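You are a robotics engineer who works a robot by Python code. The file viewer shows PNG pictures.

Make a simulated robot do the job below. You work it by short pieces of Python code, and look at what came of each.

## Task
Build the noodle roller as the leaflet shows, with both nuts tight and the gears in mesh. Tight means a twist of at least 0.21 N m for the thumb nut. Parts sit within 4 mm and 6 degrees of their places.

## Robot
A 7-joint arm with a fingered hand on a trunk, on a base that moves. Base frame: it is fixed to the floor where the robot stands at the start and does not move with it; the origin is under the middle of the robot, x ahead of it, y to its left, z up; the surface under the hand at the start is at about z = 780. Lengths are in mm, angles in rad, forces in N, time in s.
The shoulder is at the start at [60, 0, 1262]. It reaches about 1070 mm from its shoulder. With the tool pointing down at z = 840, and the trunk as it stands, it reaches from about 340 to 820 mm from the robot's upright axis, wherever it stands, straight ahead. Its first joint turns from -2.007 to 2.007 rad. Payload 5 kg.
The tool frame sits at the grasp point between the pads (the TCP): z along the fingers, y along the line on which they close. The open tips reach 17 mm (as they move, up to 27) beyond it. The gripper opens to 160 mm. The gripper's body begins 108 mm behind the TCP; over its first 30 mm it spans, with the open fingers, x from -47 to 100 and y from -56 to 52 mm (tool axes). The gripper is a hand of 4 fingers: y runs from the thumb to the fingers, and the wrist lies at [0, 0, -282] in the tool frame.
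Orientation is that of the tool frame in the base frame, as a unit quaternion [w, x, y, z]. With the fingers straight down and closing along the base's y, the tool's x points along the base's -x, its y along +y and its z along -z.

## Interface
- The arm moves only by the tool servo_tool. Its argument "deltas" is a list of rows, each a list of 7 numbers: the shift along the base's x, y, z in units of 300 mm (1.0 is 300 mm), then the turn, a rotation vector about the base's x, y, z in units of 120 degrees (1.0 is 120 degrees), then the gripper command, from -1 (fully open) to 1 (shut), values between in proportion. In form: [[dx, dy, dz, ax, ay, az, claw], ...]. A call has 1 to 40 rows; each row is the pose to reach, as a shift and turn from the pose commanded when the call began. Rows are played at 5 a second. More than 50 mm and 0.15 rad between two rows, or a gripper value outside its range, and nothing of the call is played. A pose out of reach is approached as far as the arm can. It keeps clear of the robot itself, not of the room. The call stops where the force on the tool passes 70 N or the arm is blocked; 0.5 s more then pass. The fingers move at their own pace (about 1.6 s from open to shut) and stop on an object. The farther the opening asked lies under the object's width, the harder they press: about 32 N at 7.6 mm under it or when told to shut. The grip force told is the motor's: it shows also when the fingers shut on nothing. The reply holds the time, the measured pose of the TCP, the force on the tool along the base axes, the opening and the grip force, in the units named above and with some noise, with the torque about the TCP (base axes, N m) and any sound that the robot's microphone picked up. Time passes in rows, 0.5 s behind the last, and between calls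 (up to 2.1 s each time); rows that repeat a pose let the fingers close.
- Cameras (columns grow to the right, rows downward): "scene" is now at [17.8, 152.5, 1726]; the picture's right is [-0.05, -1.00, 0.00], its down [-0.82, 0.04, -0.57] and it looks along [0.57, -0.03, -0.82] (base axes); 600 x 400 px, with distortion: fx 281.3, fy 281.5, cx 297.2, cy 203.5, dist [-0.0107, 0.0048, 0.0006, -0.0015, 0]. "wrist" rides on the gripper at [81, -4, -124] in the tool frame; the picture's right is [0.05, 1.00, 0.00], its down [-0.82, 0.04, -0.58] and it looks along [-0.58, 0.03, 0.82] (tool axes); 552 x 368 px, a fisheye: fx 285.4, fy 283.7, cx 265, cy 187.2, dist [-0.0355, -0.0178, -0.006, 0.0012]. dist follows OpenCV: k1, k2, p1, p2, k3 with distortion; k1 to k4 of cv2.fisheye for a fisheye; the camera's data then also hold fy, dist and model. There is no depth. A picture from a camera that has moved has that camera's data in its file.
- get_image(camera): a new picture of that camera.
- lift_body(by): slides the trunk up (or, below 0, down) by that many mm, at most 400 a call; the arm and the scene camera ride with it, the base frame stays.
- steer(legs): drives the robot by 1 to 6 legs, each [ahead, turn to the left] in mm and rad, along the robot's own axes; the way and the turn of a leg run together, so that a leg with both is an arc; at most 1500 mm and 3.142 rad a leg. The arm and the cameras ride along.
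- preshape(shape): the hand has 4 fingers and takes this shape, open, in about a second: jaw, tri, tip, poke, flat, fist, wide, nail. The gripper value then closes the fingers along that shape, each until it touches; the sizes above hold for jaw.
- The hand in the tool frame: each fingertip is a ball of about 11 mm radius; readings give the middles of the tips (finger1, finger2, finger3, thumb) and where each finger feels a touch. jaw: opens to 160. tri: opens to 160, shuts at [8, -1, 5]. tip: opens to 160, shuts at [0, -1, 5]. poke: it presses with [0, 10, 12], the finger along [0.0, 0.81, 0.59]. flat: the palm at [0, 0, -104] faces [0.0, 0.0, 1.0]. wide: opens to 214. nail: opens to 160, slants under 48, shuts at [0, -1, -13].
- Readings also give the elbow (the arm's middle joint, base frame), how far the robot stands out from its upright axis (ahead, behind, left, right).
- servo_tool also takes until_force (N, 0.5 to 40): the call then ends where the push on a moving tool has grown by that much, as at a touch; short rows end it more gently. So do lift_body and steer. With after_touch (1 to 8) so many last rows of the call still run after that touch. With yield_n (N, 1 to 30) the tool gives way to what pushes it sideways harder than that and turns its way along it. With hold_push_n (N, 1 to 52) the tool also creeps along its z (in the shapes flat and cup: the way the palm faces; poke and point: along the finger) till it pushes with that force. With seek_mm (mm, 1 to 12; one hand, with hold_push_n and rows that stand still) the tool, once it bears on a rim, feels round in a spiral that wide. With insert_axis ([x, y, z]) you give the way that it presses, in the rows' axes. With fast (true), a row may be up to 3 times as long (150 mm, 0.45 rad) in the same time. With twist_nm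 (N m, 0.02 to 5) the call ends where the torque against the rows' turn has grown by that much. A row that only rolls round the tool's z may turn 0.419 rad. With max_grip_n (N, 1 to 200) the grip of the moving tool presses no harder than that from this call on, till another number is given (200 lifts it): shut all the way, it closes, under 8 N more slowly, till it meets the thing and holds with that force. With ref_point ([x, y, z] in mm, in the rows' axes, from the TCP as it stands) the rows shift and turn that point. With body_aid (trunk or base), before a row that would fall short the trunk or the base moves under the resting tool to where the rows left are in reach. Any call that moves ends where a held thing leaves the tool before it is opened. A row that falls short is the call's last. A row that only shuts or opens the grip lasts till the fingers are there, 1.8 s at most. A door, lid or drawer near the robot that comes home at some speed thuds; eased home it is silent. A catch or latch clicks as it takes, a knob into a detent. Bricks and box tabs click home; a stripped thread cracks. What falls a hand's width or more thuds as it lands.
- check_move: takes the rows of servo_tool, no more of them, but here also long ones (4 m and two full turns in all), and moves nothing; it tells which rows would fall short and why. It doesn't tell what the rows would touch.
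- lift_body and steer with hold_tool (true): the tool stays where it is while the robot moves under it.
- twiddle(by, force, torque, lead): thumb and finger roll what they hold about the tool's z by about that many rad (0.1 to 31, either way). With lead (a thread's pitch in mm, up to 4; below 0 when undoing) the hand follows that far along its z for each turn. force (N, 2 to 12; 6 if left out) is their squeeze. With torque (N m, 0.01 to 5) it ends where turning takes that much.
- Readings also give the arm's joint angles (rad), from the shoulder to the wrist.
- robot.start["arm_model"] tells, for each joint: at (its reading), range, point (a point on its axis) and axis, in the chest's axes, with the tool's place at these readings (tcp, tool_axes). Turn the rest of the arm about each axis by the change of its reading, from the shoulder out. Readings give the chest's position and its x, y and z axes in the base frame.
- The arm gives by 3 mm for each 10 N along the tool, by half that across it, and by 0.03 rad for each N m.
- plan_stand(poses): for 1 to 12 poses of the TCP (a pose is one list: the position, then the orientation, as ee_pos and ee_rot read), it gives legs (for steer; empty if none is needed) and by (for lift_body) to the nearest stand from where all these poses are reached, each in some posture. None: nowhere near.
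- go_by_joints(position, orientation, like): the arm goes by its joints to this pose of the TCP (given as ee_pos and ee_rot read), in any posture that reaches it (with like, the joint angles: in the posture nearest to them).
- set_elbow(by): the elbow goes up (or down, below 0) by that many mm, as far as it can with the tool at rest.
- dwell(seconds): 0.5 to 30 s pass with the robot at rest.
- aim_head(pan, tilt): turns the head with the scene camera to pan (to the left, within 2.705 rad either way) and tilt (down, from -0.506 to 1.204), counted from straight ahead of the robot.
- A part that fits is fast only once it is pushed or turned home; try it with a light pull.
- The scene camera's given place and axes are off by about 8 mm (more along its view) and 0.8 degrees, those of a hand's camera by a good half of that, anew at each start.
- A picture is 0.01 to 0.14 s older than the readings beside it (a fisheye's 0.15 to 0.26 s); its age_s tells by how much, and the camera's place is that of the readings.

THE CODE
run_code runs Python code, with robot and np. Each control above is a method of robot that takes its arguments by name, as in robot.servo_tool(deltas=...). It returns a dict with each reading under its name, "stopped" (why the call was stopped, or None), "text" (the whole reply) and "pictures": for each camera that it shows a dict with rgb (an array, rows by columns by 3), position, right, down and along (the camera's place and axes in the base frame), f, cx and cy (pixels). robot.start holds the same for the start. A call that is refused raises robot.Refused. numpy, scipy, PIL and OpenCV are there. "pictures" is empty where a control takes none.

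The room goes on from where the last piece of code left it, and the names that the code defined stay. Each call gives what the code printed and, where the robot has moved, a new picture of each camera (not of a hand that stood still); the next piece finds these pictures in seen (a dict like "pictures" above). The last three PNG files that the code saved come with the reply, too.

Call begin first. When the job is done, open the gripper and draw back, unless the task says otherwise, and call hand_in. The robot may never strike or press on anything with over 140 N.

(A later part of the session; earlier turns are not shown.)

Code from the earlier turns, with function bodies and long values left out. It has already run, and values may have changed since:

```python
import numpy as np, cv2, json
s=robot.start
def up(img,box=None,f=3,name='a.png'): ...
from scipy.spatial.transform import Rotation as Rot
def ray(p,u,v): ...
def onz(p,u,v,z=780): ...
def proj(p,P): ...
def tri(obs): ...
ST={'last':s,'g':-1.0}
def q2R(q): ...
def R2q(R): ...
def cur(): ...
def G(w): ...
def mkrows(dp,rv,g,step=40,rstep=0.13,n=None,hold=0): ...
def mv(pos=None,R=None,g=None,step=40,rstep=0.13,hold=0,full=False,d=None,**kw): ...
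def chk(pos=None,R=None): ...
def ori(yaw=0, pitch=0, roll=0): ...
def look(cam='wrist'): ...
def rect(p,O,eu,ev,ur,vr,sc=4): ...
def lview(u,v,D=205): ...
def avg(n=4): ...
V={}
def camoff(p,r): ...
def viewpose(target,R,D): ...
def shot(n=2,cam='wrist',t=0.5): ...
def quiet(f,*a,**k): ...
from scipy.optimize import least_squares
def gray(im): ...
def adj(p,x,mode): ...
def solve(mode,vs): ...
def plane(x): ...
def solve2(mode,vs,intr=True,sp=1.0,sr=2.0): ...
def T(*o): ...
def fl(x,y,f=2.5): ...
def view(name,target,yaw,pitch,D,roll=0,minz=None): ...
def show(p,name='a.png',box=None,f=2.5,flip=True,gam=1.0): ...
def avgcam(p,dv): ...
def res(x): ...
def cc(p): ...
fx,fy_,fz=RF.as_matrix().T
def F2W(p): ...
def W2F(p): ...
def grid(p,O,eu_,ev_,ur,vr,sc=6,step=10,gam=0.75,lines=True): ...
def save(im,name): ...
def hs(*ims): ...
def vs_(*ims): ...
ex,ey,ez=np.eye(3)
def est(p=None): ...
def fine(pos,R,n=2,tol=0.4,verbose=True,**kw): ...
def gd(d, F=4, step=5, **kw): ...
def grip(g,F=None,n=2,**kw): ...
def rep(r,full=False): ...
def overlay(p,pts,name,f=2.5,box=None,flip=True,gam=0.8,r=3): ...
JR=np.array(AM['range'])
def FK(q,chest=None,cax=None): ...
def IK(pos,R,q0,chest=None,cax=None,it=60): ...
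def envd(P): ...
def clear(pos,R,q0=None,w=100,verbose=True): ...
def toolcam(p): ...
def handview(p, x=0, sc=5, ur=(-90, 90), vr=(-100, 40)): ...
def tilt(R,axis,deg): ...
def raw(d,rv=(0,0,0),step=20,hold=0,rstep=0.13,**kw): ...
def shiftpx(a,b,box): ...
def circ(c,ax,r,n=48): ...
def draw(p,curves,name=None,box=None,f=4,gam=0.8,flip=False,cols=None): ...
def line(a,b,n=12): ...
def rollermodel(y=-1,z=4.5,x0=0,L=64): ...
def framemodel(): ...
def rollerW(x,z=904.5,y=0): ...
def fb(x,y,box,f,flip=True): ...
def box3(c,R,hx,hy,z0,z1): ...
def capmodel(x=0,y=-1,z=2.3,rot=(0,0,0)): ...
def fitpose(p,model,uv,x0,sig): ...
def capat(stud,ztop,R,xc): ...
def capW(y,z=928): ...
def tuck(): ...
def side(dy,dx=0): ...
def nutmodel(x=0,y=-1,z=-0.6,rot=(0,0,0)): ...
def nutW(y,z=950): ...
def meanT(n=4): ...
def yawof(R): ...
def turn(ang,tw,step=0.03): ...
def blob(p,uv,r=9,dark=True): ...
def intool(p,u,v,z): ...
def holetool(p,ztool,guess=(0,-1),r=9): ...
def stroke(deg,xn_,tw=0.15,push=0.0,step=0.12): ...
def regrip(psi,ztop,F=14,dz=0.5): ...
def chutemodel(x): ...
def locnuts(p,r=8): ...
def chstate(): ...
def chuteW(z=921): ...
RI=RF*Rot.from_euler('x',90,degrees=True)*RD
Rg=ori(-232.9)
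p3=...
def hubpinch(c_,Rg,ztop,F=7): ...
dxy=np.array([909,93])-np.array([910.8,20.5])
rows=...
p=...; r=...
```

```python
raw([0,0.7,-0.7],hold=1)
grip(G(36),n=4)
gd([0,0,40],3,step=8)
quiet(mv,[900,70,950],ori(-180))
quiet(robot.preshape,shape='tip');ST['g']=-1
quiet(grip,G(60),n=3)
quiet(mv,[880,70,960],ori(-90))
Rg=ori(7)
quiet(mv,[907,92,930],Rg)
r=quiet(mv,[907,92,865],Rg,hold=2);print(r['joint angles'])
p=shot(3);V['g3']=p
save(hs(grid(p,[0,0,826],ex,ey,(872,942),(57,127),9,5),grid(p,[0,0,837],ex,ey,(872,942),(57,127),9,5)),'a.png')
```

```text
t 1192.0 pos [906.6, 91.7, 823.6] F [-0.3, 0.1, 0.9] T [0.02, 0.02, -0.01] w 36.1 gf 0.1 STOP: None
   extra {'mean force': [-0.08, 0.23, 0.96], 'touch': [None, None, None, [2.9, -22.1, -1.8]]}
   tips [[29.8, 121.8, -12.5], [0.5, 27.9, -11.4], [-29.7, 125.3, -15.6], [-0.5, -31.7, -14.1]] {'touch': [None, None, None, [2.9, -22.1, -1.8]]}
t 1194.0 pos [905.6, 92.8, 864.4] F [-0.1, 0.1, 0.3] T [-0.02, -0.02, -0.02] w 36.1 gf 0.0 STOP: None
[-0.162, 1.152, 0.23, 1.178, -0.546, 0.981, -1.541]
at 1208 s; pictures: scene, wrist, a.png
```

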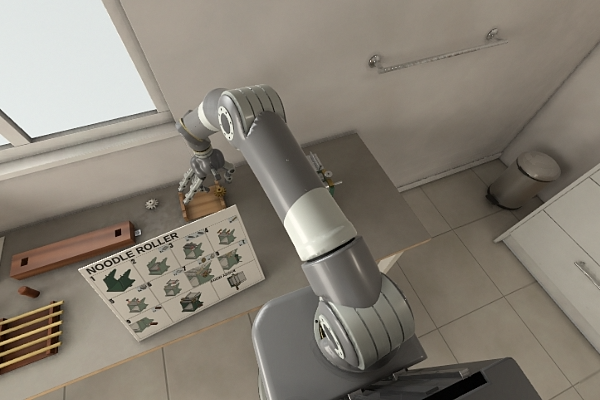

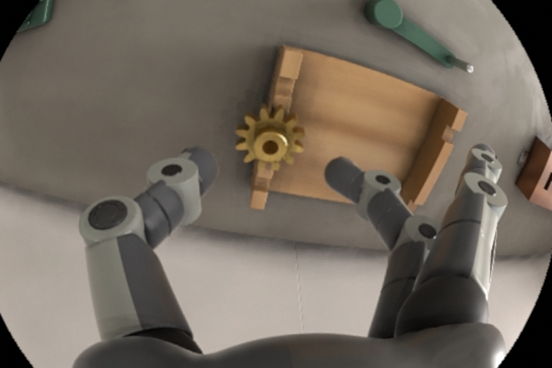

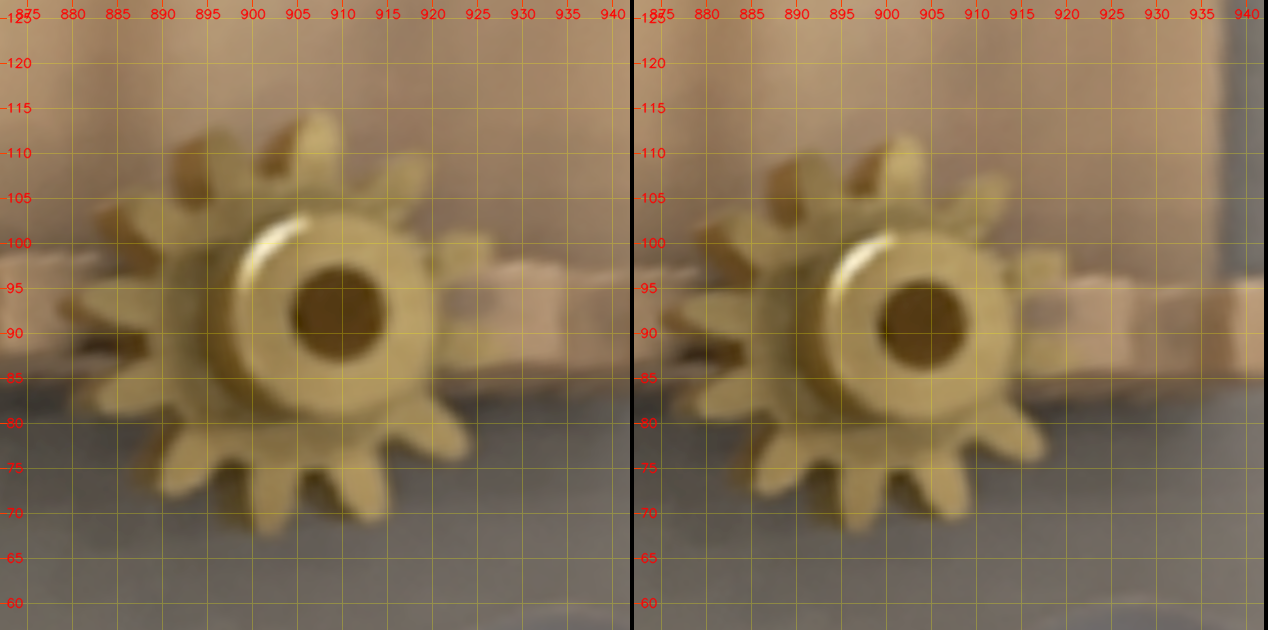

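```python
def gearmodel(x,r0=5,hub=11,th=11):
    # x: place of the middle of the teeth's outer face, turn in degrees; gaps lie on y
    R=Rot.from_rotvec(np.radians(x[3:]));f=lambda a:R.apply(a)+np.array(x[:3])
    cs=[f(circ([0,0,-hub],ez,r0)),f(circ([0,0,-hub],ez,11))]
    for k in range(12):
        a=np.radians(15+30*k);u=np.array([np.cos(a),np.sin(a),0]);cs.append(f(np.vstack([line(u*18,u*24,3),line(u*24,u*24+[0,0,th],3)])))
    return cs
Rg=ori(7.8);tg=np.array([904.7,91,825.5])-Rg.apply([0,-1,0])
P,_=fine(tg+[0,0,22],Rg,n=1,tol=0.6)
r=gd(tg-P,2.5,step=3)
for i in range(3):
    p=shot();P,Rn=est(p);h=holetool(p,P[2]-836,r=13);print(P,h)
    e=h-[0,-1,h[2]];dz=tg[2]-P[2]
    if abs(e[0])<0.8 and abs(e[1])<1.2 and abs(dz)<1.0: break
    raw(Rn.apply(e)*0.8+[0,0,dz*0.7],hold=1)
grip(1,14,n=6)
raw([0,0,8],step=4,hold=2)
for i in range(3):
    p3=shot(3);print(p3['r']['clock'],np.round(blob(p3,(270,188),13),2),p3['r']['touch'],p3['r']['fingertips'][1::2],p3['r']['grip_width'],p3['r']['mean force'])
    if i<2: robot.dwell(seconds=12)
hh=holetool(p3,h[2],r=13);xg=np.r_[hh+[0,0,11],0,0,0];print(xg)
draw(toolcam(p3),gearmodel(xg),'a.png',(200,110,345,235),8);
```

```text
at [905.02  91.54 846.78] err [ 0.46 -0.45 -0.72] roterr(mrad) [-0.3  -3.68 -1.27] F [-0.01, 0.17, -0.37]
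t 1211.8 pos [904.3, 91.6, 825.0] F [0.9, 0.0, -0.1] T [0.0, 0.04, -0.04] w 60.5 gf 0.1 STOP: None
[905.11  91.37 825.02] [  0.68  -1.05 -10.98]
t 1214.7 pos [904.7, 91.1, 825.0] F [0.3, 0.1, 0.5] T [0.01, 0.02, 0.01] w 40.7 gf 13.8 STOP: None
   extra {'mean force': [0.03, 0.11, 0.2], 'touch': [None, [0.1, 23.3, 5.8], None, [-0.5, -23.9, 4.5]]}
   tips [[29.9, 99.5, 3.7], [0.0, 28.9, 6.3], [-30.4, 99.4, 2.6], [0.3, -32.7, 4.0]] {'touch': [None, [0.1, 23.3, 5.8], None, [-0.5, -23.9, 4.5]]}
1216.1 [272.71 186.98] [None, [0.1, 23.4, 6.2], None, [-0.3, -23.6, 4.0]] [[0.0, 28.9, 6.3], [0.3, -32.7, 4.0]] 40.6 [0.15, 0.05, -1.06]
1228.6 [272.72 186.98] [None, [0.1, 23.1, 5.8], None, [0.4, -25.0, 3.7]] [[0.0, 28.9, 6.3], [0.3, -32.7, 4.0]] 40.9 [0.19, -0.06, -1.01]
1241.1 [272.64 186.99] [None, [0.2, 24.0, 6.6], None, [0.1, -24.4, 3.5]] [[0.0, 28.9, 6.3], [0.3, -32.7, 4.0]] 40.9 [-0.22, -0.03, -1.59]
[ 0.39 -0.06  0.02  0.    0.    0.  ]
at 1241 s; pictures: scene, wrist, a.png
```

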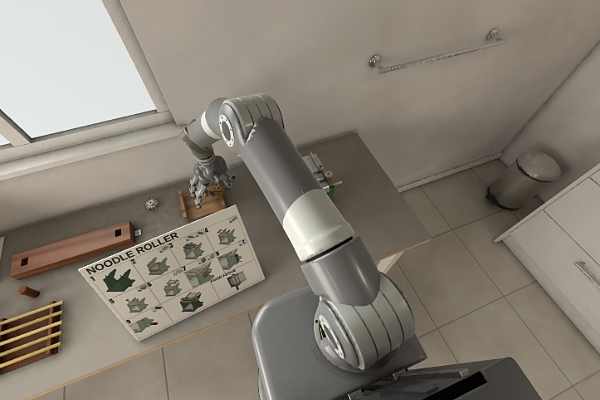

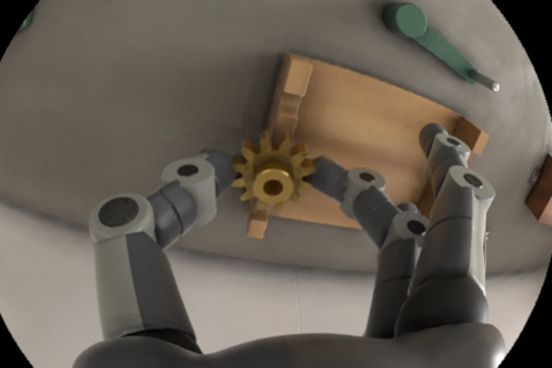

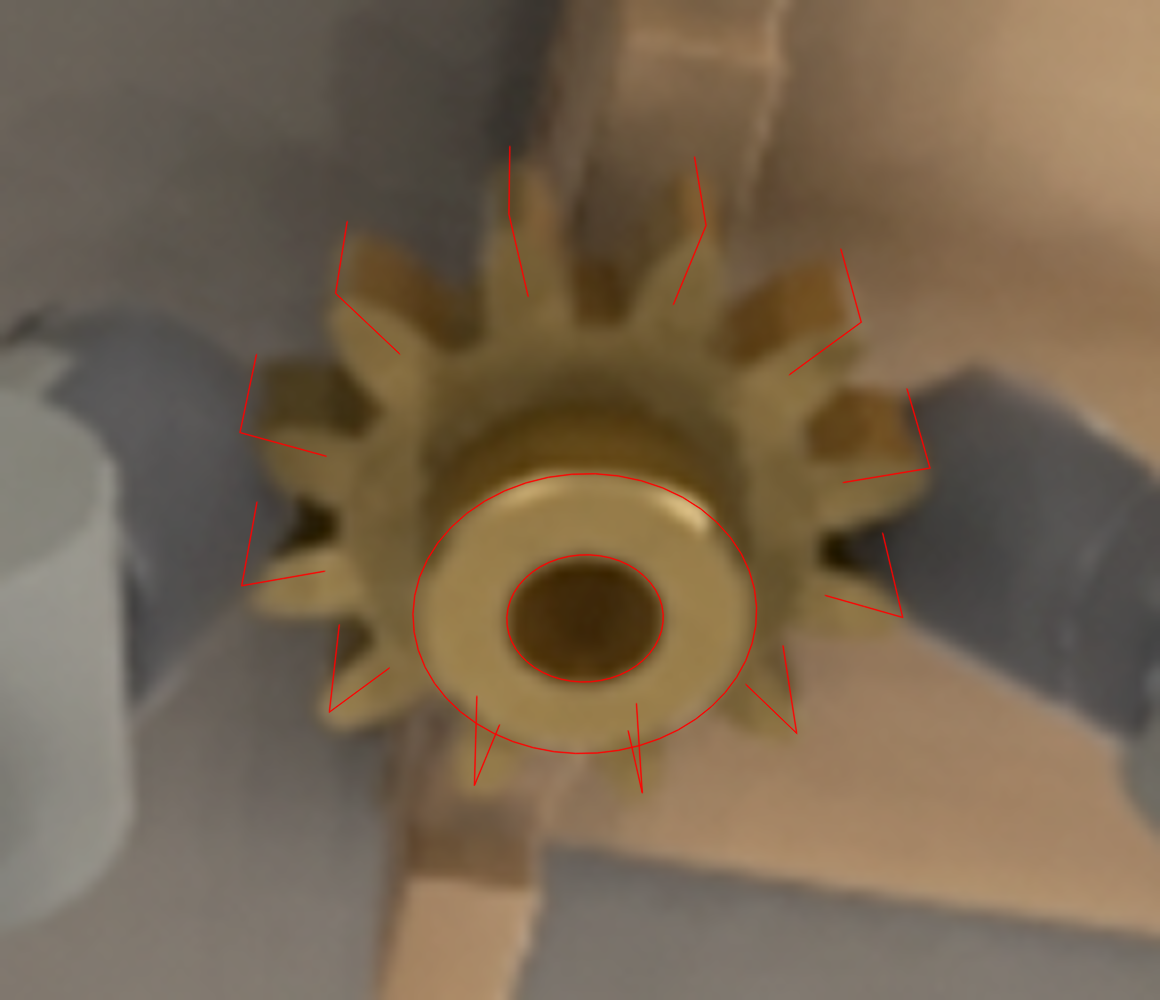

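```python
print(cur())
```

```text
(array([905.2,  91.2, 835.2]), Rotation.from_matrix(array([[-0.99, -0.13,  0.  ],
                            [-0.13,  0.99,  0.  ],
                            [-0.  , -0.  , -1.  ]])))
at 1241 s; pictures: none, as the robot has not moved
```

```python
r=mv(d=[0,0,70],step=25)
p=shot(4);V['g0']=p
print(p['r'])
q=toolcam(p)
draw(q,gearmodel(xg),'a.png',box=(200,130,340,250),f=8)
im=draw(q,[],'b.png',box=(200,130,340,250),f=8)
```

```text
t 1242.2 pos [904.3, 93.5, 903.4] F [0.4, 0.2, -1.5] T [0.05, 0.01, 0.0] w 40.9 gf 13.7 STOP: None
   extra {'touch': [None, [0.1, 22.6, 5.2], None, [0.2, -24.3, 3.6]]}
{'stopped': None, 'clock': 1242.7, 'ee_pos': [904.4, 93.6, 903.1], 'ee_rot': [0.002, -0.067, 0.998, 0.0], 'ft_force': [0.2, -1.0, -1.6], 'mean force': [0.11, 0.27, -1.32], 'torque': [0.0, 0.03, 0.02], 'grip_width': 40.9, 'gripper_force': 13.8, 'shape': 'tip', 'fingertips': [[29.8, 95.0, 3.7], [0.0, 28.9, 6.3], [-30.2, 94.6, 4.1], [0.3, -32.7, 4.0]], 'touch': [None, [-0.9, 23.4, 5.4], None, [-0.1, -24.1, 3.8]], 'joint angles': [-0.155, 1.082, 0.241, 1.216, -0.552, 1.018, -1.566], 'elbow': [597.6, -26.5, 1411.5], 'trunk travel left (down, up)': [-870.0, 120.0], 'robot x, y, heading': [183.2, -76.3, -0.037], 'stands out': [773.0, 302.0, 345.0, 345.0], 'chest position': [184.5, -75.8, 1259.3], 'chest axes': [[0.9992, -0.0396, -0.0003], [0.0396, 0.9992, -0.0002], [0.0003, 0.0002, 1.0]], 'head pan, tilt': [-0.351, 1.002]}
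at 1243 s; pictures: scene, wrist, a.png, b.png
```

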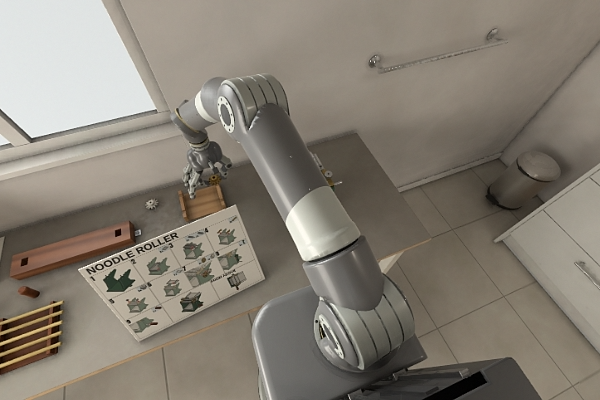

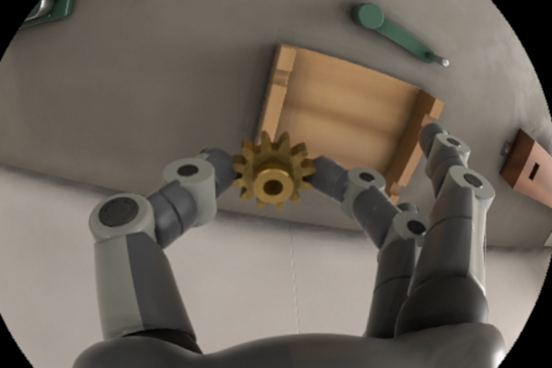

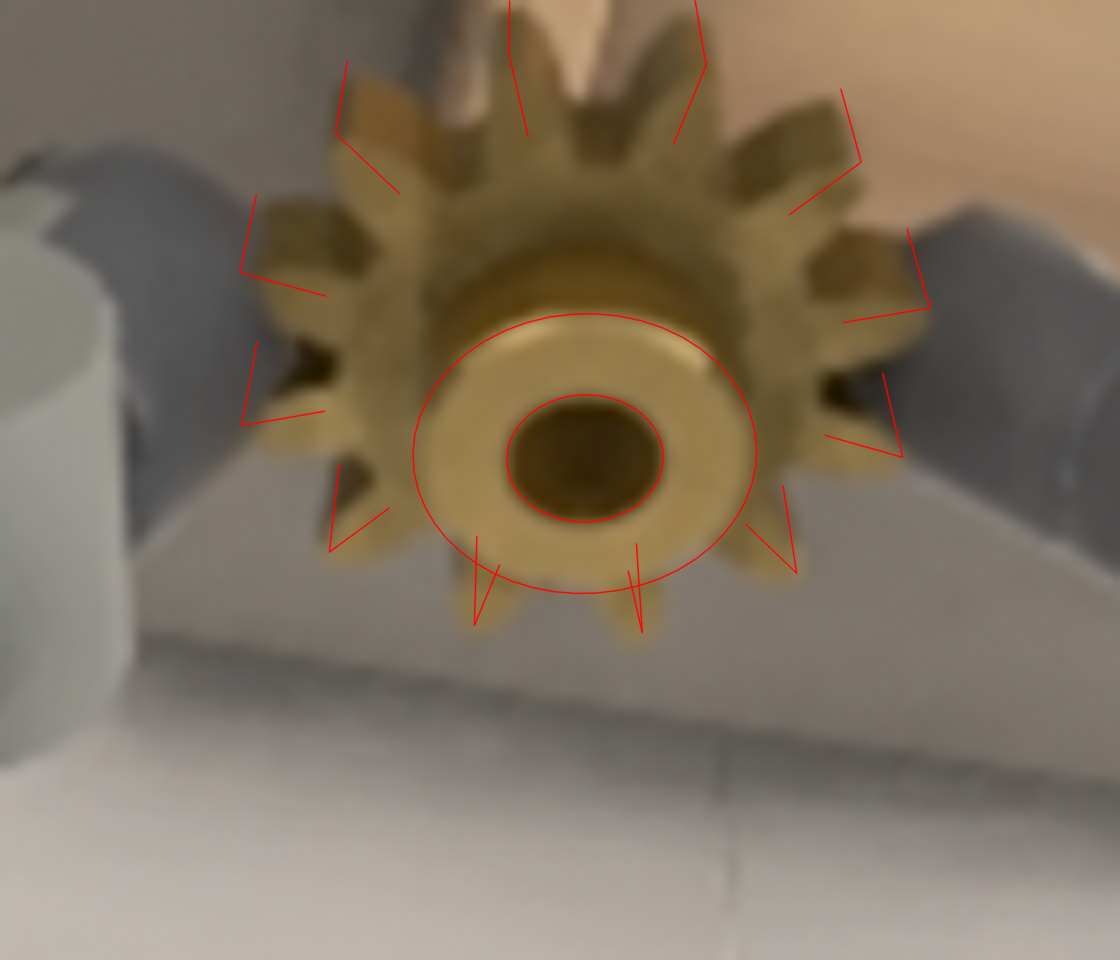

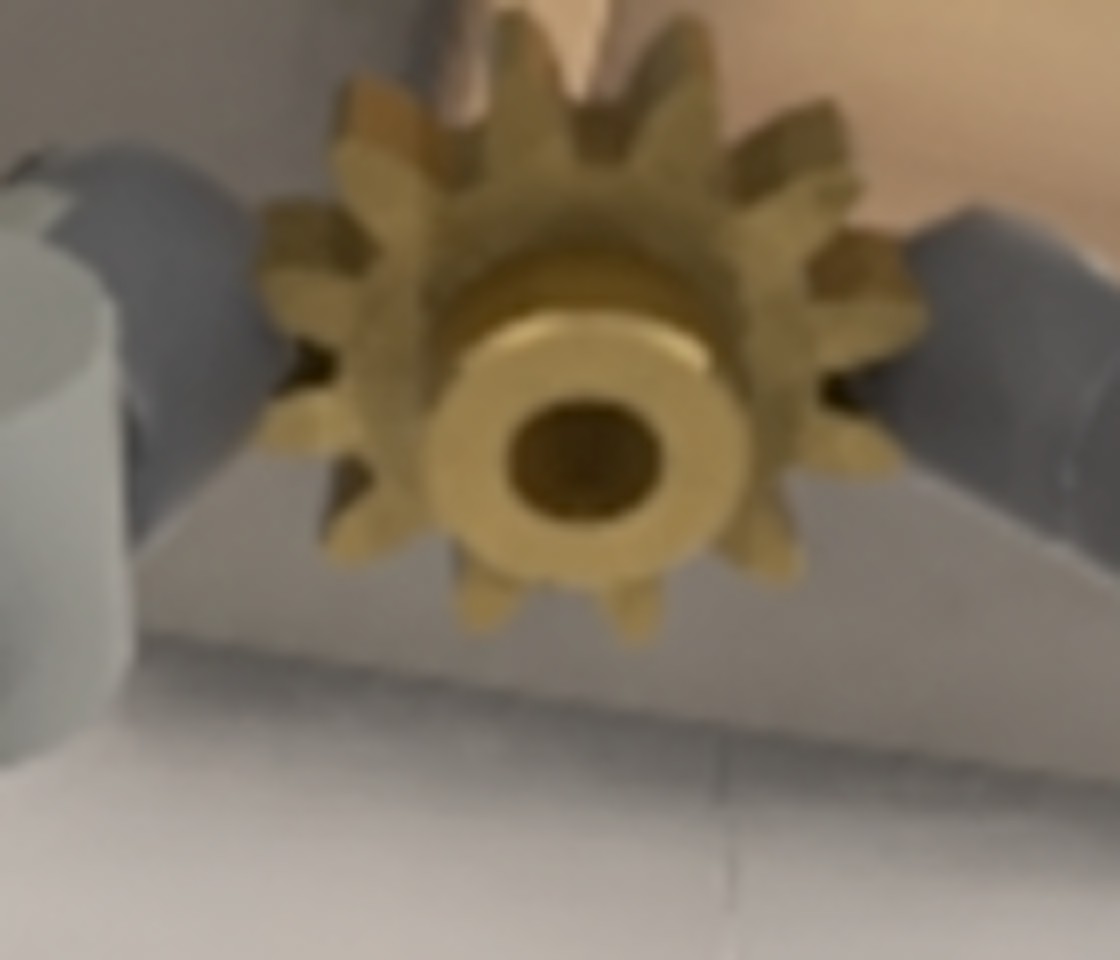

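```python
pts={15:(700,78),-15:(508,68),45:(856,183),-45:(338,150),75:(928,315),-75:(258,277),105:(898,465),-105:(258,440),135:(795,578),-135:(335,562),165:(640,640),-165:(480,632)}
uv=[((np.array(v)+.5)/8-.5)+[200,130] for v in pts.values()]
uvh=blob(p,np.array([586,461])/8+[200,130],9);print(uvh,(uvh-[200,130]+.5)*8)
q=toolcam(p)
def res(x):
    R=Rot.from_rotvec(np.radians(x[3:6]));m=[[x[6]*np.cos(np.radians(a)),x[6]*np.sin(np.radians(a)),0] for a in pts]+[[0,0,-x[7]]]
    return np.r_[((proj(q,R.apply(m)+x[:3])-np.array(uv+[uvh]))/0.5).ravel(),(x[:3]-[0,-1,0])/[1,1,1.5],x[3:6]/5,(x[6]-23.5)/0.5,(x[7]-11)/1.5]
s=least_squares(res,[0,0,0,0,0,0,24,11]);print(s.x,s.fun.round(1));print(np.sqrt(np.diag(np.linalg.inv(s.jac.T@s.jac))))
```

```text
Traceback (most recent call last):
  File "code118", line 3, in <module>
    uvh=blob(p,np.array([586,461])/8+[200,130],9);print(uvh,(uvh-[200,130]+.5)*8)
                                                             ~~~^~~~~~~~~~
TypeError: unsupported operand type(s) for -: 'tuple' and 'list'
at 1243 s; pictures: none, as the robot has not moved
```

```python
uvh=np.array(blob(p,np.array([586,461])/8+[200,130],11));print(uvh,(uvh-[200,130]+.5)*8)
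q=toolcam(p)
def res(x):
    R=Rot.from_rotvec(np.radians(x[3:6]));m=[[x[6]*np.cos(np.radians(a)),x[6]*np.sin(np.radians(a)),0] for a in pts]+[[0,0,-x[7]]]
    return np.r_[((proj(q,R.apply(m)+x[:3])-np.array(uv+[uvh]))/0.5).ravel(),(x[:3]-[0,-1,0])/[1,1,1.5],x[3:6]/5,(x[6]-23.5)/0.5,(x[7]-11)/1.5]
s=least_squares(res,[0,0,0,0,0,0,24,11]);print(s.x,s.fun.round(1));print(np.sqrt(np.diag(np.linalg.inv(s.jac.T@s.jac))))
```

```text
[272.69 186.92] [585.48 459.4 ]
[-0.22  0.13 -0.28 -0.62 -1.22 -0.37 23.4  10.17] [ 0.5  0.6  0.6  0.5 -0.5 -2.   1.2 -0.6 -1.3  0.8 -1.9  1.7  0.   0.2 -1.3 -1.4  0.1  0.7  0.8 -0.6  1.2 -0.1  0.1  0.   0.1  0.2 -0.2  1.1 -0.2 -0.1 -0.2 -0.1 -0.2
 -0.6]
[0.65 0.1  1.   0.6  0.66 0.26 0.2  0.5 ]
at 1243 s; pictures: none, as the robot has not moved
```

```python
xg=s.x[:6].copy()
r=mv([890,60,1000],step=25)
r=mv([830,-60,1150],step=30)
r=mv([620,-110,1190],ori(0),step=30)
print(r['joint angles'],r['stands out'],r['elbow'])
p=shot(2);print(holetool(p,-10.4,(0,0),r=11))
```

```text
t 1244.1 pos [889.3, 56.9, 999.3] F [-0.1, -1.0, -0.9] T [0.01, 0.01, 0.0] w 40.9 gf 13.9 STOP: None
   extra {'stopped': None, 'clock': 1244.1, 'ee_pos': [889.3, 56.9, 999.3], 'ee_rot': [0.003, -0.067, 0.998, 0.0], 'ft_force': [-0.1, -1.0, -0.9], 'torque': [0.01, 0.01, 0.0], 'grip_width': 40.9, 'gripper_force': 13.9, 'shape': 'tip', 'fingertips': [[29.8, 95.0, 3.7], [0.0, 28.9, 6.3], [-30.2, 94.6, 4.1], [0.3, -32.7, 4.0]], 'touch': [None, [-0.6, 23.1, 5.5], None, [0.5, -23.6, 4.7]], 'joint angles': [-0.084, 0.874, 0.262, 1.349, -0.548, 1.107, -1.644], 'elbow': [561.5, -53.6, 1479.5], 'trunk travel left (down, up)': [-870.0, 120.0], 'robot x, y, heading': [183.2, -76.3, -0.037], 'stands out': [757.0, 302.0, 345.0, 345.0], 'chest position': [184.5, -75.7, 1259.3], 'chest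 axes': [[0.9992, -0.0396, -0.0003], [0.0396, 0.9992, -0.0002], [0.0003, 0.0002, 1.0]], 'head pan, tilt': [-0.351, 1.002], 'pictures': {}}
t 1246.0 pos [829.6, -58.4, 1150.5] F [-0.4, 0.5, -1.0] T [0.01, -0.01, -0.03] w 41.2 gf 13.5 STOP: None
   extra {'stopped': None, 'clock': 1246.0, 'ee_pos': [829.6, -58.4, 1150.5], 'ee_rot': [0.002, -0.067, 0.998, 0.0], 'ft_force': [-0.4, 0.5, -1.0], 'torque': [0.01, -0.01, -0.03], 'grip_width': 41.2, 'gripper_force': 13.5, 'shape': 'tip', 'fingertips': [[29.8, 95.0, 3.7], [0.0, 28.9, 6.3], [-30.2, 94.6, 4.1], [0.3, -32.7, 4.0]], 'touch': [None, [-0.8, 23.0, 6.2], None, [0.0, -23.4, 3.3]], 'joint angles': [0.143, 0.513, 0.291, 1.56, -0.517, 1.281, -1.916], 'elbow': [463.5, -107.1, 1579.8], 'trunk travel left (down, up)': [-870.0, 120.0], 'robot x, y, heading': [183.2, -76.3, -0.037], 'stands out': [698.0, 302.0, 345.0, 345.0], 'chest position': [184.6, -75.8, 1259.3], 'chest axes': [[0.9992, -0.0396, -0.0004], [0.0396, 0.9992, -0.0002], [0.0004, 0.0001, 1.0]], 'head pan, tilt': [-0.351, 1.002], 'pictures': {}}
t 1248.1 pos [621.6, -110.2, 1192.6] F [0.8, -0.2, -0.8] T [-0.02, 0.03, 0.0] w 41.2 gf 13.7 STOP: None
   extra {'stopped': None, 'clock': 1248.1, 'ee_pos': [621.6, -110.2, 1192.6], 'ee_rot': [0.001, -0.002, 1.0, 0.0], 'ft_force': [0.8, -0.2, -0.8], 'torque': [-0.02, 0.03, 0.0], 'grip_width': 41.2, 'gripper_force': 13.7, 'shape': 'tip', 'fingertips': [[29.8, 95.0, 3.7], [0.0, 28.9, 6.3], [-30.2, 94.6, 4.1], [0.3, -32.7, 4.0]], 'touch': [None, [0.3, 22.7, 5.2], None, [0.3, -24.2, 4.8]], 'joint angles': [0.305, -0.04, 0.253, 2.169, -0.311, 1.182, -1.998], 'elbow': [269.5, -77.3, 1648.6], 'trunk travel left (down, up)': [-870.0, 120.0], 'robot x, y, heading': [183.2, -76.3, -0.037], 'stands out': [498.0, 302.0, 345.0, 345.0], 'chest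 position': [184.4, -75.7, 1259.3], 'chest axes': [[0.9992, -0.0396, -0.0002], [0.0396, 0.9992, -0.0002], [0.0002, 0.0002, 1.0]], 'head pan, tilt': [-0.351, 1.002], 'pictures': {}}
[0.305, -0.04, 0.253, 2.169, -0.311, 1.182, -1.998] [498.0, 302.0, 345.0, 345.0] [269.5, -77.3, 1648.6]
[ -0.17  -0.14 -10.4 ]
at 1249 s; pictures: scene, wrist
```

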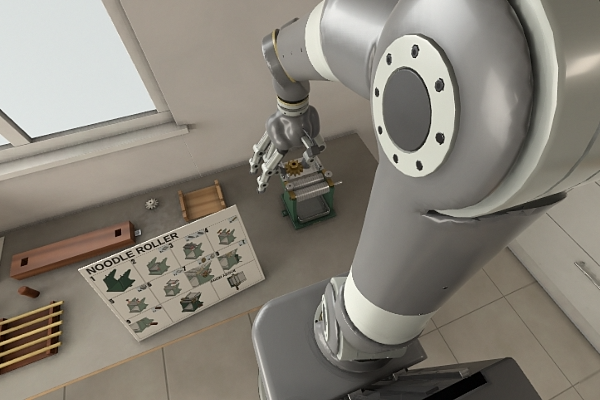

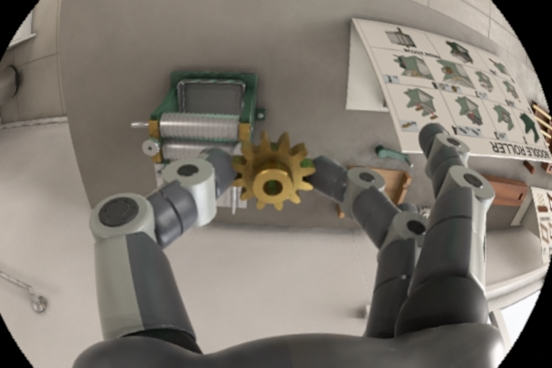

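```python
poses=[list(F2W([x,y,904.5]))+list(R2q(RI)) for x in(-21,21) for y in(-200,-90)]
poses=[list(map(float,a)) for a in poses]
r=robot.plan_stand(poses=poses);print({k:v for k,v in r.items() if k!='pictures'})
print(JR)
for bx,by,bz in[(183,-76,1260),(160,-300,1260),(160,-300,1160),(160,-300,1060),(160,-450,1160),(100,-600,1160)]:
    out=[]
    for q0 in([1.3,1.65,1.05,1.55,-0.4,1.55,-2.55],[0,1,1.2,1.5,-1,1.5,-2],[-0.5,1,0.5,1.5,-1,1.5,-2]):
        q,e,pts_=IK(F2W([-21,-100,904.5]),RI,q0,np.array([bx,by,bz]),np.eye(3))
        print((bx,by,bz),q,round(e,1),pts_[3])
```

```text
{'stopped': None, 'text': 'legs: [[0.0, -0.321], [237.2, 0.0], [0.0, 0.321]]\nby: -200.0', 'legs': [[0.0, -0.321], [237.2, 0.0], [0.0, 0.321]], 'by': -200.0}
[[-1.95  1.95]
 [-0.31  2.71]
 [-2.57  2.57]
 [ 0.03  2.57]
 [-2.86  2.86]
 [-2.86  2.86]
 [-3.    3.  ]]
(183, -76, 1260) [ 1.11  2.01  1.38  0.48 -1.57  2.8  -2.98] 111.6 [ 431.93 -369.64 1088.99]
(183, -76, 1260) [ 1.11  2.01  1.38  0.48 -1.57  2.8  -2.98] 111.6 [ 431.94 -369.64 1089.01]
(183, -76, 1260) [ 1.11  2.01  1.38  0.48 -1.57  2.8  -2.98] 111.6 [ 431.95 -369.65 1089.03]
(160, -300, 1260) [ 1.18  1.84  1.    1.27 -0.48  1.65 -2.7 ] 0.0 [ 391.94 -626.08 1136.4 ]
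(160, -300, 1260) [ 1.22  1.92  1.1   1.28 -0.63  1.66 -2.61] 0.3 [ 374.79 -624.3  1111.57]
(160, -300, 1260) [ 1.1   1.74  0.84  1.28 -0.3   1.67 -2.83] 0.1 [ 418.4  -621.91 1169.51]
(160, -300, 1160) [ 1.26  1.68  1.07  1.49 -0.39  1.56 -2.56] 0.0 [ 371.26 -652.95 1098.92]
(160, -300, 1160) [ 1.31  1.79  1.19  1.49 -0.56  1.56 -2.44] 0.0 [ 352.26 -652.14 1061.6 ]
(160, -300, 1160) [ 1.16  1.53  0.88  1.49 -0.17  1.6  -2.75] 0.0 [ 404.02 -642.37 1149.47]
(160, -300, 1060) [ 1.31  1.53  1.16  1.63 -0.3   1.52 -2.44] 0.2 [ 353.61 -665.16 1059.74]
(160, -300, 1060) [ 1.36  1.67  1.3   1.63 -0.48  1.51 -2.29] 0.0 [ 336.88 -667.64 1011.36]
(160, -300, 1060) [ 1.19  1.32  0.92  1.63 -0.05  1.61 -2.71] 0.0 [ 390.28 -642.26 1131.22]
(160, -450, 1160) [ 1.15  1.73  1.1   1.71 -0.23  1.14 -2.42] 0.0 [ 408.26 -780.51 1079.37]
(160, -450, 1160) [ 1.22  1.9   1.23  1.71 -0.51  1.15 -2.21] 0.3 [ 380.58 -777.07 1024.34]
(160, -450, 1160) [ 1.08  1.62  0.99  1.71 -0.04  1.17 -2.58] 0.1 [ 431.14 -773.99 1119.57]
(100, -600, 1160) [ 0.82  1.82  1.21  1.57 -0.12  0.9  -2.32] 0.1 [ 440.79 -845.26 1049.67]
(100, -600, 1160) [ 0.87  1.99  1.36  1.57 -0.47  0.91 -2.08] 0.3 [ 415.28 -842.54  995.17]
(100, -600, 1160) [ 0.78  1.74  1.12  1.58  0.05  0.92 -2.46] 0.4 [ 454.05 -841.   1078.57]
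at 1249 s; pictures: scene, wrist
```

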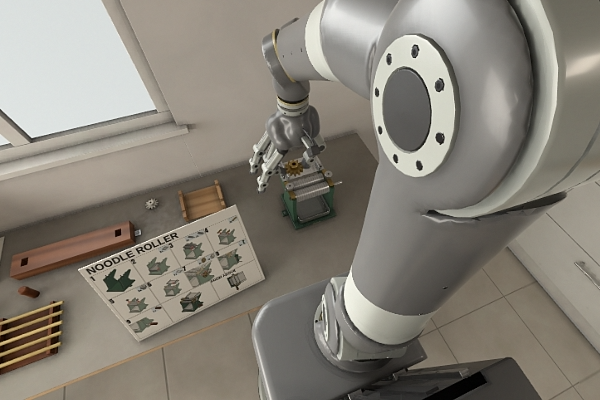

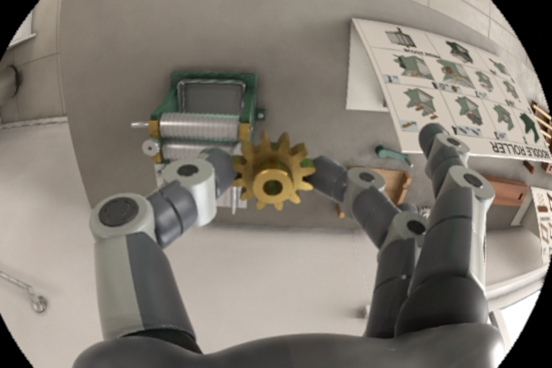

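```python
x,y,h=ST['last']['robot x, y, heading']
r=side(-310-y,160-x)
r=rep(robot.aim_head(pan=-0.1,tilt=0.95))
p=shot(2);print(holetool(p,-10.4,(0,0),r=11));print(p['r']['joint angles'],p['r']['ee_pos'])
```

```text
t 1257.6 pos [601.7, -314.9, 1191.8] F [-0.6, 0.1, -0.9] T [0.0, 0.0, 0.0] w 40.6 gf 14.1 STOP: None
   extra {'stopped': None, 'clock': 1257.6, 'ee_pos': [601.7, -314.9, 1191.8], 'ee_rot': [-0.001, -0.021, 1.0, 0.0], 'ft_force': [-0.6, 0.1, -0.9], 'torque': [0.0, 0.0, 0.0], 'grip_width': 40.6, 'gripper_force': 14.1, 'shape': 'tip', 'fingertips': [[29.8, 95.0, 3.7], [-0.6, 28.0, 6.5], [-30.2, 94.6, 4.1], [0.3, -32.7, 4.0]], 'touch': [None, [1.3, 21.8, 6.1], None, [-0.2, -24.4, 3.5]], 'joint angles': [0.304, -0.037, 0.253, 2.166, -0.316, 1.189, -1.988], 'elbow': [246.7, -297.5, 1649.1], 'trunk travel left (down, up)': [-870.0, 120.0], 'robot x, y, heading': [164.9, -300.4, 0.008], 'stands out': [500.0, 302.0, 345.0, 345.0], 'chest position': [163.0, -300.0, 1260.9], 'chest axes': [[1.0, 0.0076, -0.0001], [-0.0076, 1.0, -0.0002], [0.0001, 0.0002, 1.0]], 'head pan, tilt': [-0.351, 1.002], 'pictures': {}}
[164.9, -300.4, 0.008]
t 1258.8 pos [601.7, -314.6, 1191.9] F [-0.2, 0.8, -1.8] T [0.02, 0.01, -0.03] w 40.6 gf 13.2 STOP: None
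   extra {'stopped': None, 'clock': 1258.8, 'ee_pos': [601.7, -314.6, 1191.9], 'ee_rot': [-0.001, -0.022, 1.0, 0.0], 'ft_force': [-0.2, 0.8, -1.8], 'torque': [0.02, 0.01, -0.03], 'grip_width': 40.6, 'gripper_force': 13.2, 'shape': 'tip', 'fingertips': [[29.8, 95.0, 3.7], [-0.6, 28.0, 6.5], [-30.2, 94.6, 4.1], [0.3, -32.7, 4.0]], 'touch': [None, [1.1, 22.0, 5.4], None, [0.3, -24.8, 3.5]], 'joint angles': [0.304, -0.037, 0.253, 2.166, -0.316, 1.189, -1.986], 'elbow': [246.7, -297.5, 1649.1], 'trunk travel left (down, up)': [-870.0, 120.0], 'robot x, y, heading': [165.0, -300.4, 0.01], 'stands out': [500.0, 302.0, 345.0, 345.0], 'chest position': [163.0, -300.2, 1260.9], 'chest axes': [[1.0, 0.0087, -0.0001], [-0.0087, 1.0, -0.0001], [0.0001, 0.0001, 1.0]], 'head pan, tilt': [-0.098, 0.951], 'pictures': {}}
[ -0.47  -0.55 -10.4 ]
[0.304, -0.037, 0.253, 2.166, -0.316, 1.189, -1.986] [601.7, -314.7, 1191.9]
at 1259 s; pictures: scene, wrist
```

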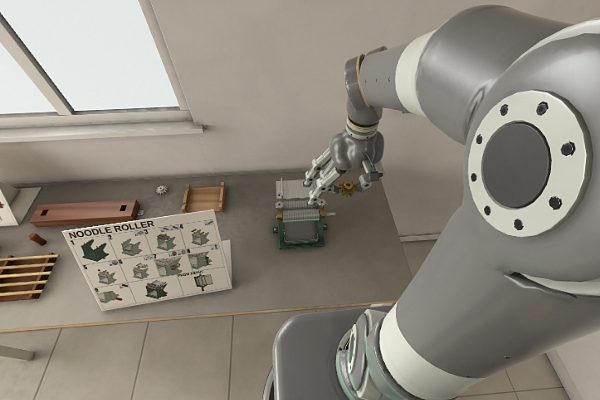

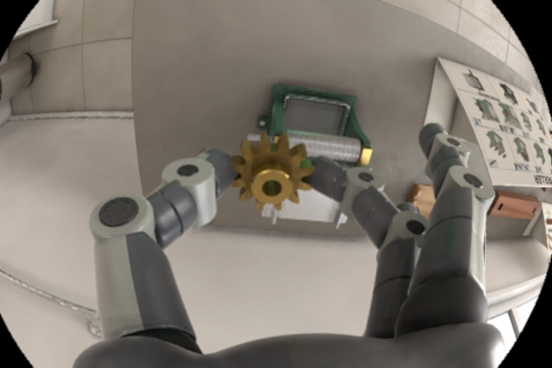

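```python
def rep(r,full=False):
    ST['last']=r
    print('t',r['clock'],'pos',r['ee_pos'],'F',r['ft_force'],'T',r['torque'],'w',r['grip_width'],'gf',r['gripper_force'],'STOP:' ,r['stopped'])
    _known={'stopped','clock','ee_pos','ee_rot','ft_force','torque','grip_width','gripper_force','shape','fingertips','joint angles','elbow','trunk travel left (down, up)','robot x, y, heading','stands out','chest position','chest axes','head pan, tilt','pictures','text',"joints allow a turn about the tool's z of"}
    e_={k:v for k,v in r.items() if k not in _known}
    if e_: print('   extra',e_)
    if full: print(r['text'])
    return r
r=rep(robot.lift_body(by=-100))
print(r['chest position'],r['joint angles'])
A0=F2W([-21,-230,1040])
chk(A0,RI)
```

```text
t 1261.1 pos [602.1, -313.4, 1091.3] F [0.3, -0.5, -1.1] T [-0.01, 0.03, 0.02] w 40.6 gf 14.2 STOP: None
   extra {'touch': [None, [0.5, 22.3, 5.7], None, [-0.5, -24.7, 4.2]]}
[162.8, -300.8, 1163.6] [0.325, -0.035, 0.276, 2.168, -0.314, 1.182, -1.986]
every row is in reach
fingertips at the last pose, as now bent (base frame): [[683.0, -441.0, 1135.0], [713.0, -439.0, 1068.0], [743.0, -441.0, 1135.0], [713.0, -441.0, 1007.0]]
at 1261 s; pictures: scene, wrist
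```

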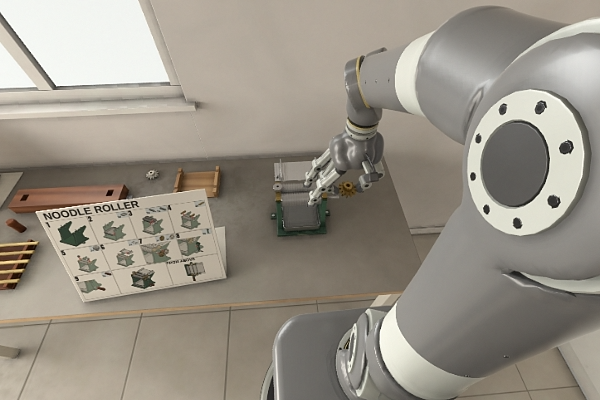

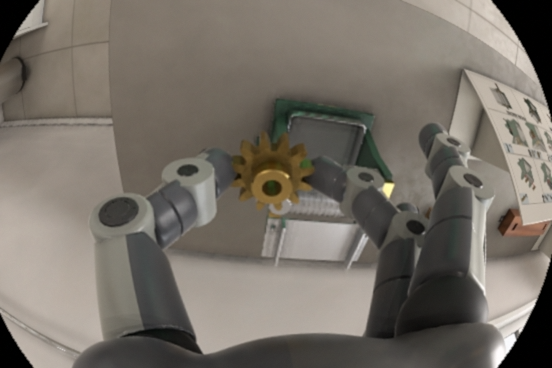

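```python
p0,R0=cur()
Rh=Rot.from_rotvec((RI*R0.inv()).as_rotvec()*0.5)*R0
r=mv((p0+A0)/2,Rh,step=20,rstep=0.08)
print(r['joint angles'],r['elbow'])
r=quiet(lambda:rep(robot.aim_head(pan=-0.7,tilt=0.9)))
```

```text
t 1264.0 pos [655.9, -380.3, 1065.1] F [-1.1, 0.4, -1.5] T [-0.02, -0.02, -0.01] w 40.7 gf 13.6 STOP: None
   extra {'touch': [None, [0.0, 21.4, 5.4], None, [-0.1, -25.3, 4.1]]}
[0.682, 0.436, 0.126, 1.869, 0.127, 1.62, -2.911] [382.5, -419.6, 1496.6]
at 1265 s; pictures: scene, wrist
```

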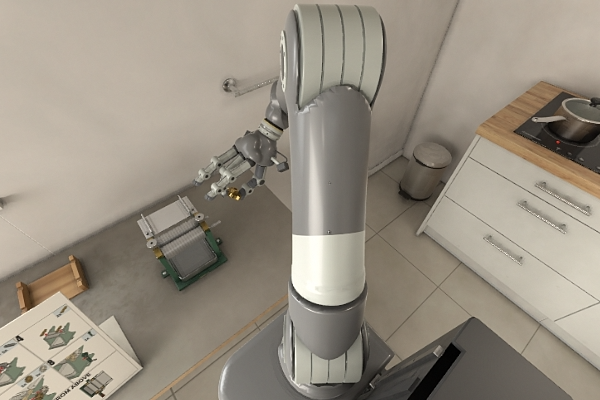

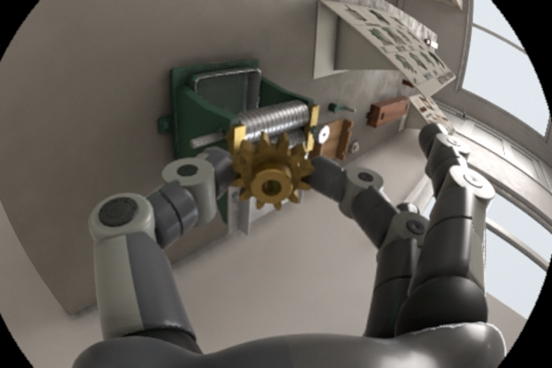

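```python
ps=seen['scene'];print(onz(ps,425,232,0),onz(ps,478,132,900),onz(ps,598,345,0))
r=rep(robot.set_elbow(by=-120));print(r['joint angles'],r['elbow'])
chk(A0,RI)
```

```text
[  410.53 -1542.43     0.  ] [  424.01 -1397.67   900.  ] [ -599.81 -1648.58     0.  ]
t 1268.1 pos [658.0, -382.5, 1063.9] F [0.4, -0.7, -1.0] T [0.0, -0.03, 0.01] w 40.7 gf 14.4 STOP: None
   extra {'touch': [None, [0.7, 21.9, 5.0], None, [0.1, -25.3, 4.4]]}
[1.51, 0.927, 1.326, 1.868, -0.541, 1.414, -2.14] [282.5, -612.3, 1386.3]
every row is in reach
fingertips at the last pose, as now bent (base frame): [[682.0, -437.0, 1137.0], [712.0, -436.0, 1070.0], [742.0, -437.0, 1137.0], [713.0, -437.0, 1009.0]]
at 1268 s; pictures: scene, wrist
```

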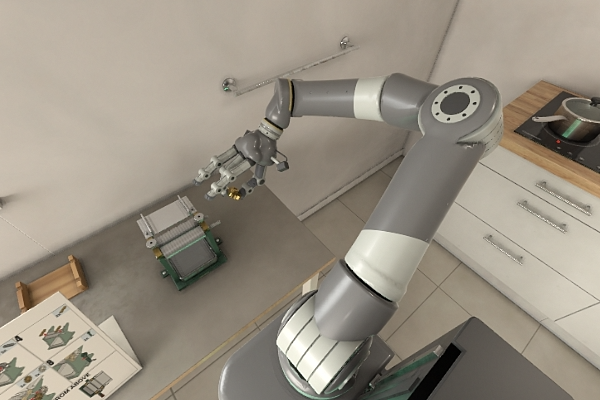

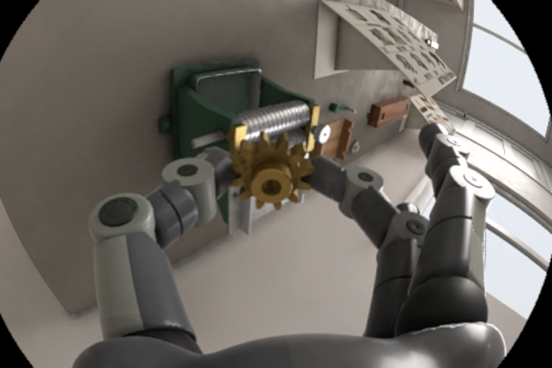

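```python
r=mv(A0,RI,step=20,rstep=0.08);print(r['joint angles'],r['elbow'])
A1=F2W([-21,-200,904.5])
chk(A1,RI)
r=mv(A1,RI,step=20);print(r['joint angles'],r['elbow'])
quiet(lambda:rep(robot.aim_head(pan=-0.1,tilt=0.9)))
P,Rn=fine(A1,RI)
p=shot(3);V['g1']=p;print(holetool(p,-10.4,(0,0),r=11),p['r']['fingertips'])
def shafts(off=(0,0,0),yf=-120,yb=-100):
    o=np.array(off,float);cs=[]
    for x_,ye,r_ in[(-21,yf,4.5),(21,yb,4)]:
        cs+=[circ(F2W(np.array([x_,ye,904.5])+o),fy_,r_),circ(F2W(np.array([x_,-82,904.5])+o),fy_,r_)]
    return cs
draw(p,shafts()+framemodel(),'a.png',box=(150,40,400,250),f=5)
draw(p,[],'b.png',box=(150,40,400,250),f=5);
```

```text
t 1271.3 pos [713.1, -441.1, 1040.5] F [0.2, 0.3, -1.2] T [-0.03, 0.0, 0.0] w 40.7 gf 13.8 STOP: None
   extra {'touch': [None, [-0.4, 21.9, 4.7], None, [0.6, -25.1, 4.7]]}
[1.372, 1.524, 1.215, 1.358, -0.51, 1.941, -2.539] [341.3, -671.0, 1163.9]
every row is in reach
fingertips at the last pose, as now bent (base frame): [[682.0, -409.0, 1001.0], [712.0, -408.0, 934.0], [742.0, -410.0, 1001.0], [713.0, -410.0, 873.0]]
t 1273.9 pos [711.4, -415.9, 907.3] F [-0.9, 0.6, -0.2] T [-0.03, -0.03, -0.04] w 40.7 gf 14.6 STOP: None
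   extra {'touch': [None, [-0.1, 22.1, 5.1], None, [0.2, -25.0, 4.7]]}
[1.306, 1.703, 1.101, 1.267, -0.597, 1.89, -2.663] [362.4, -656.4, 1090.0]
at [ 711.05 -412.9   905.03] err [-2.08  0.66  0.53] roterr(mrad) [-0.07  2.87  2.39] F [0.09, -0.09, -0.9]
[  0.13   1.75 -10.4 ] [[29.8, 95.0, 3.7], [0.0, 28.1, 4.8], [-30.2, 94.6, 4.1], [0.3, -32.7, 4.0]]
at 1279 s; pictures: scene, wrist, a.png, b.png
```

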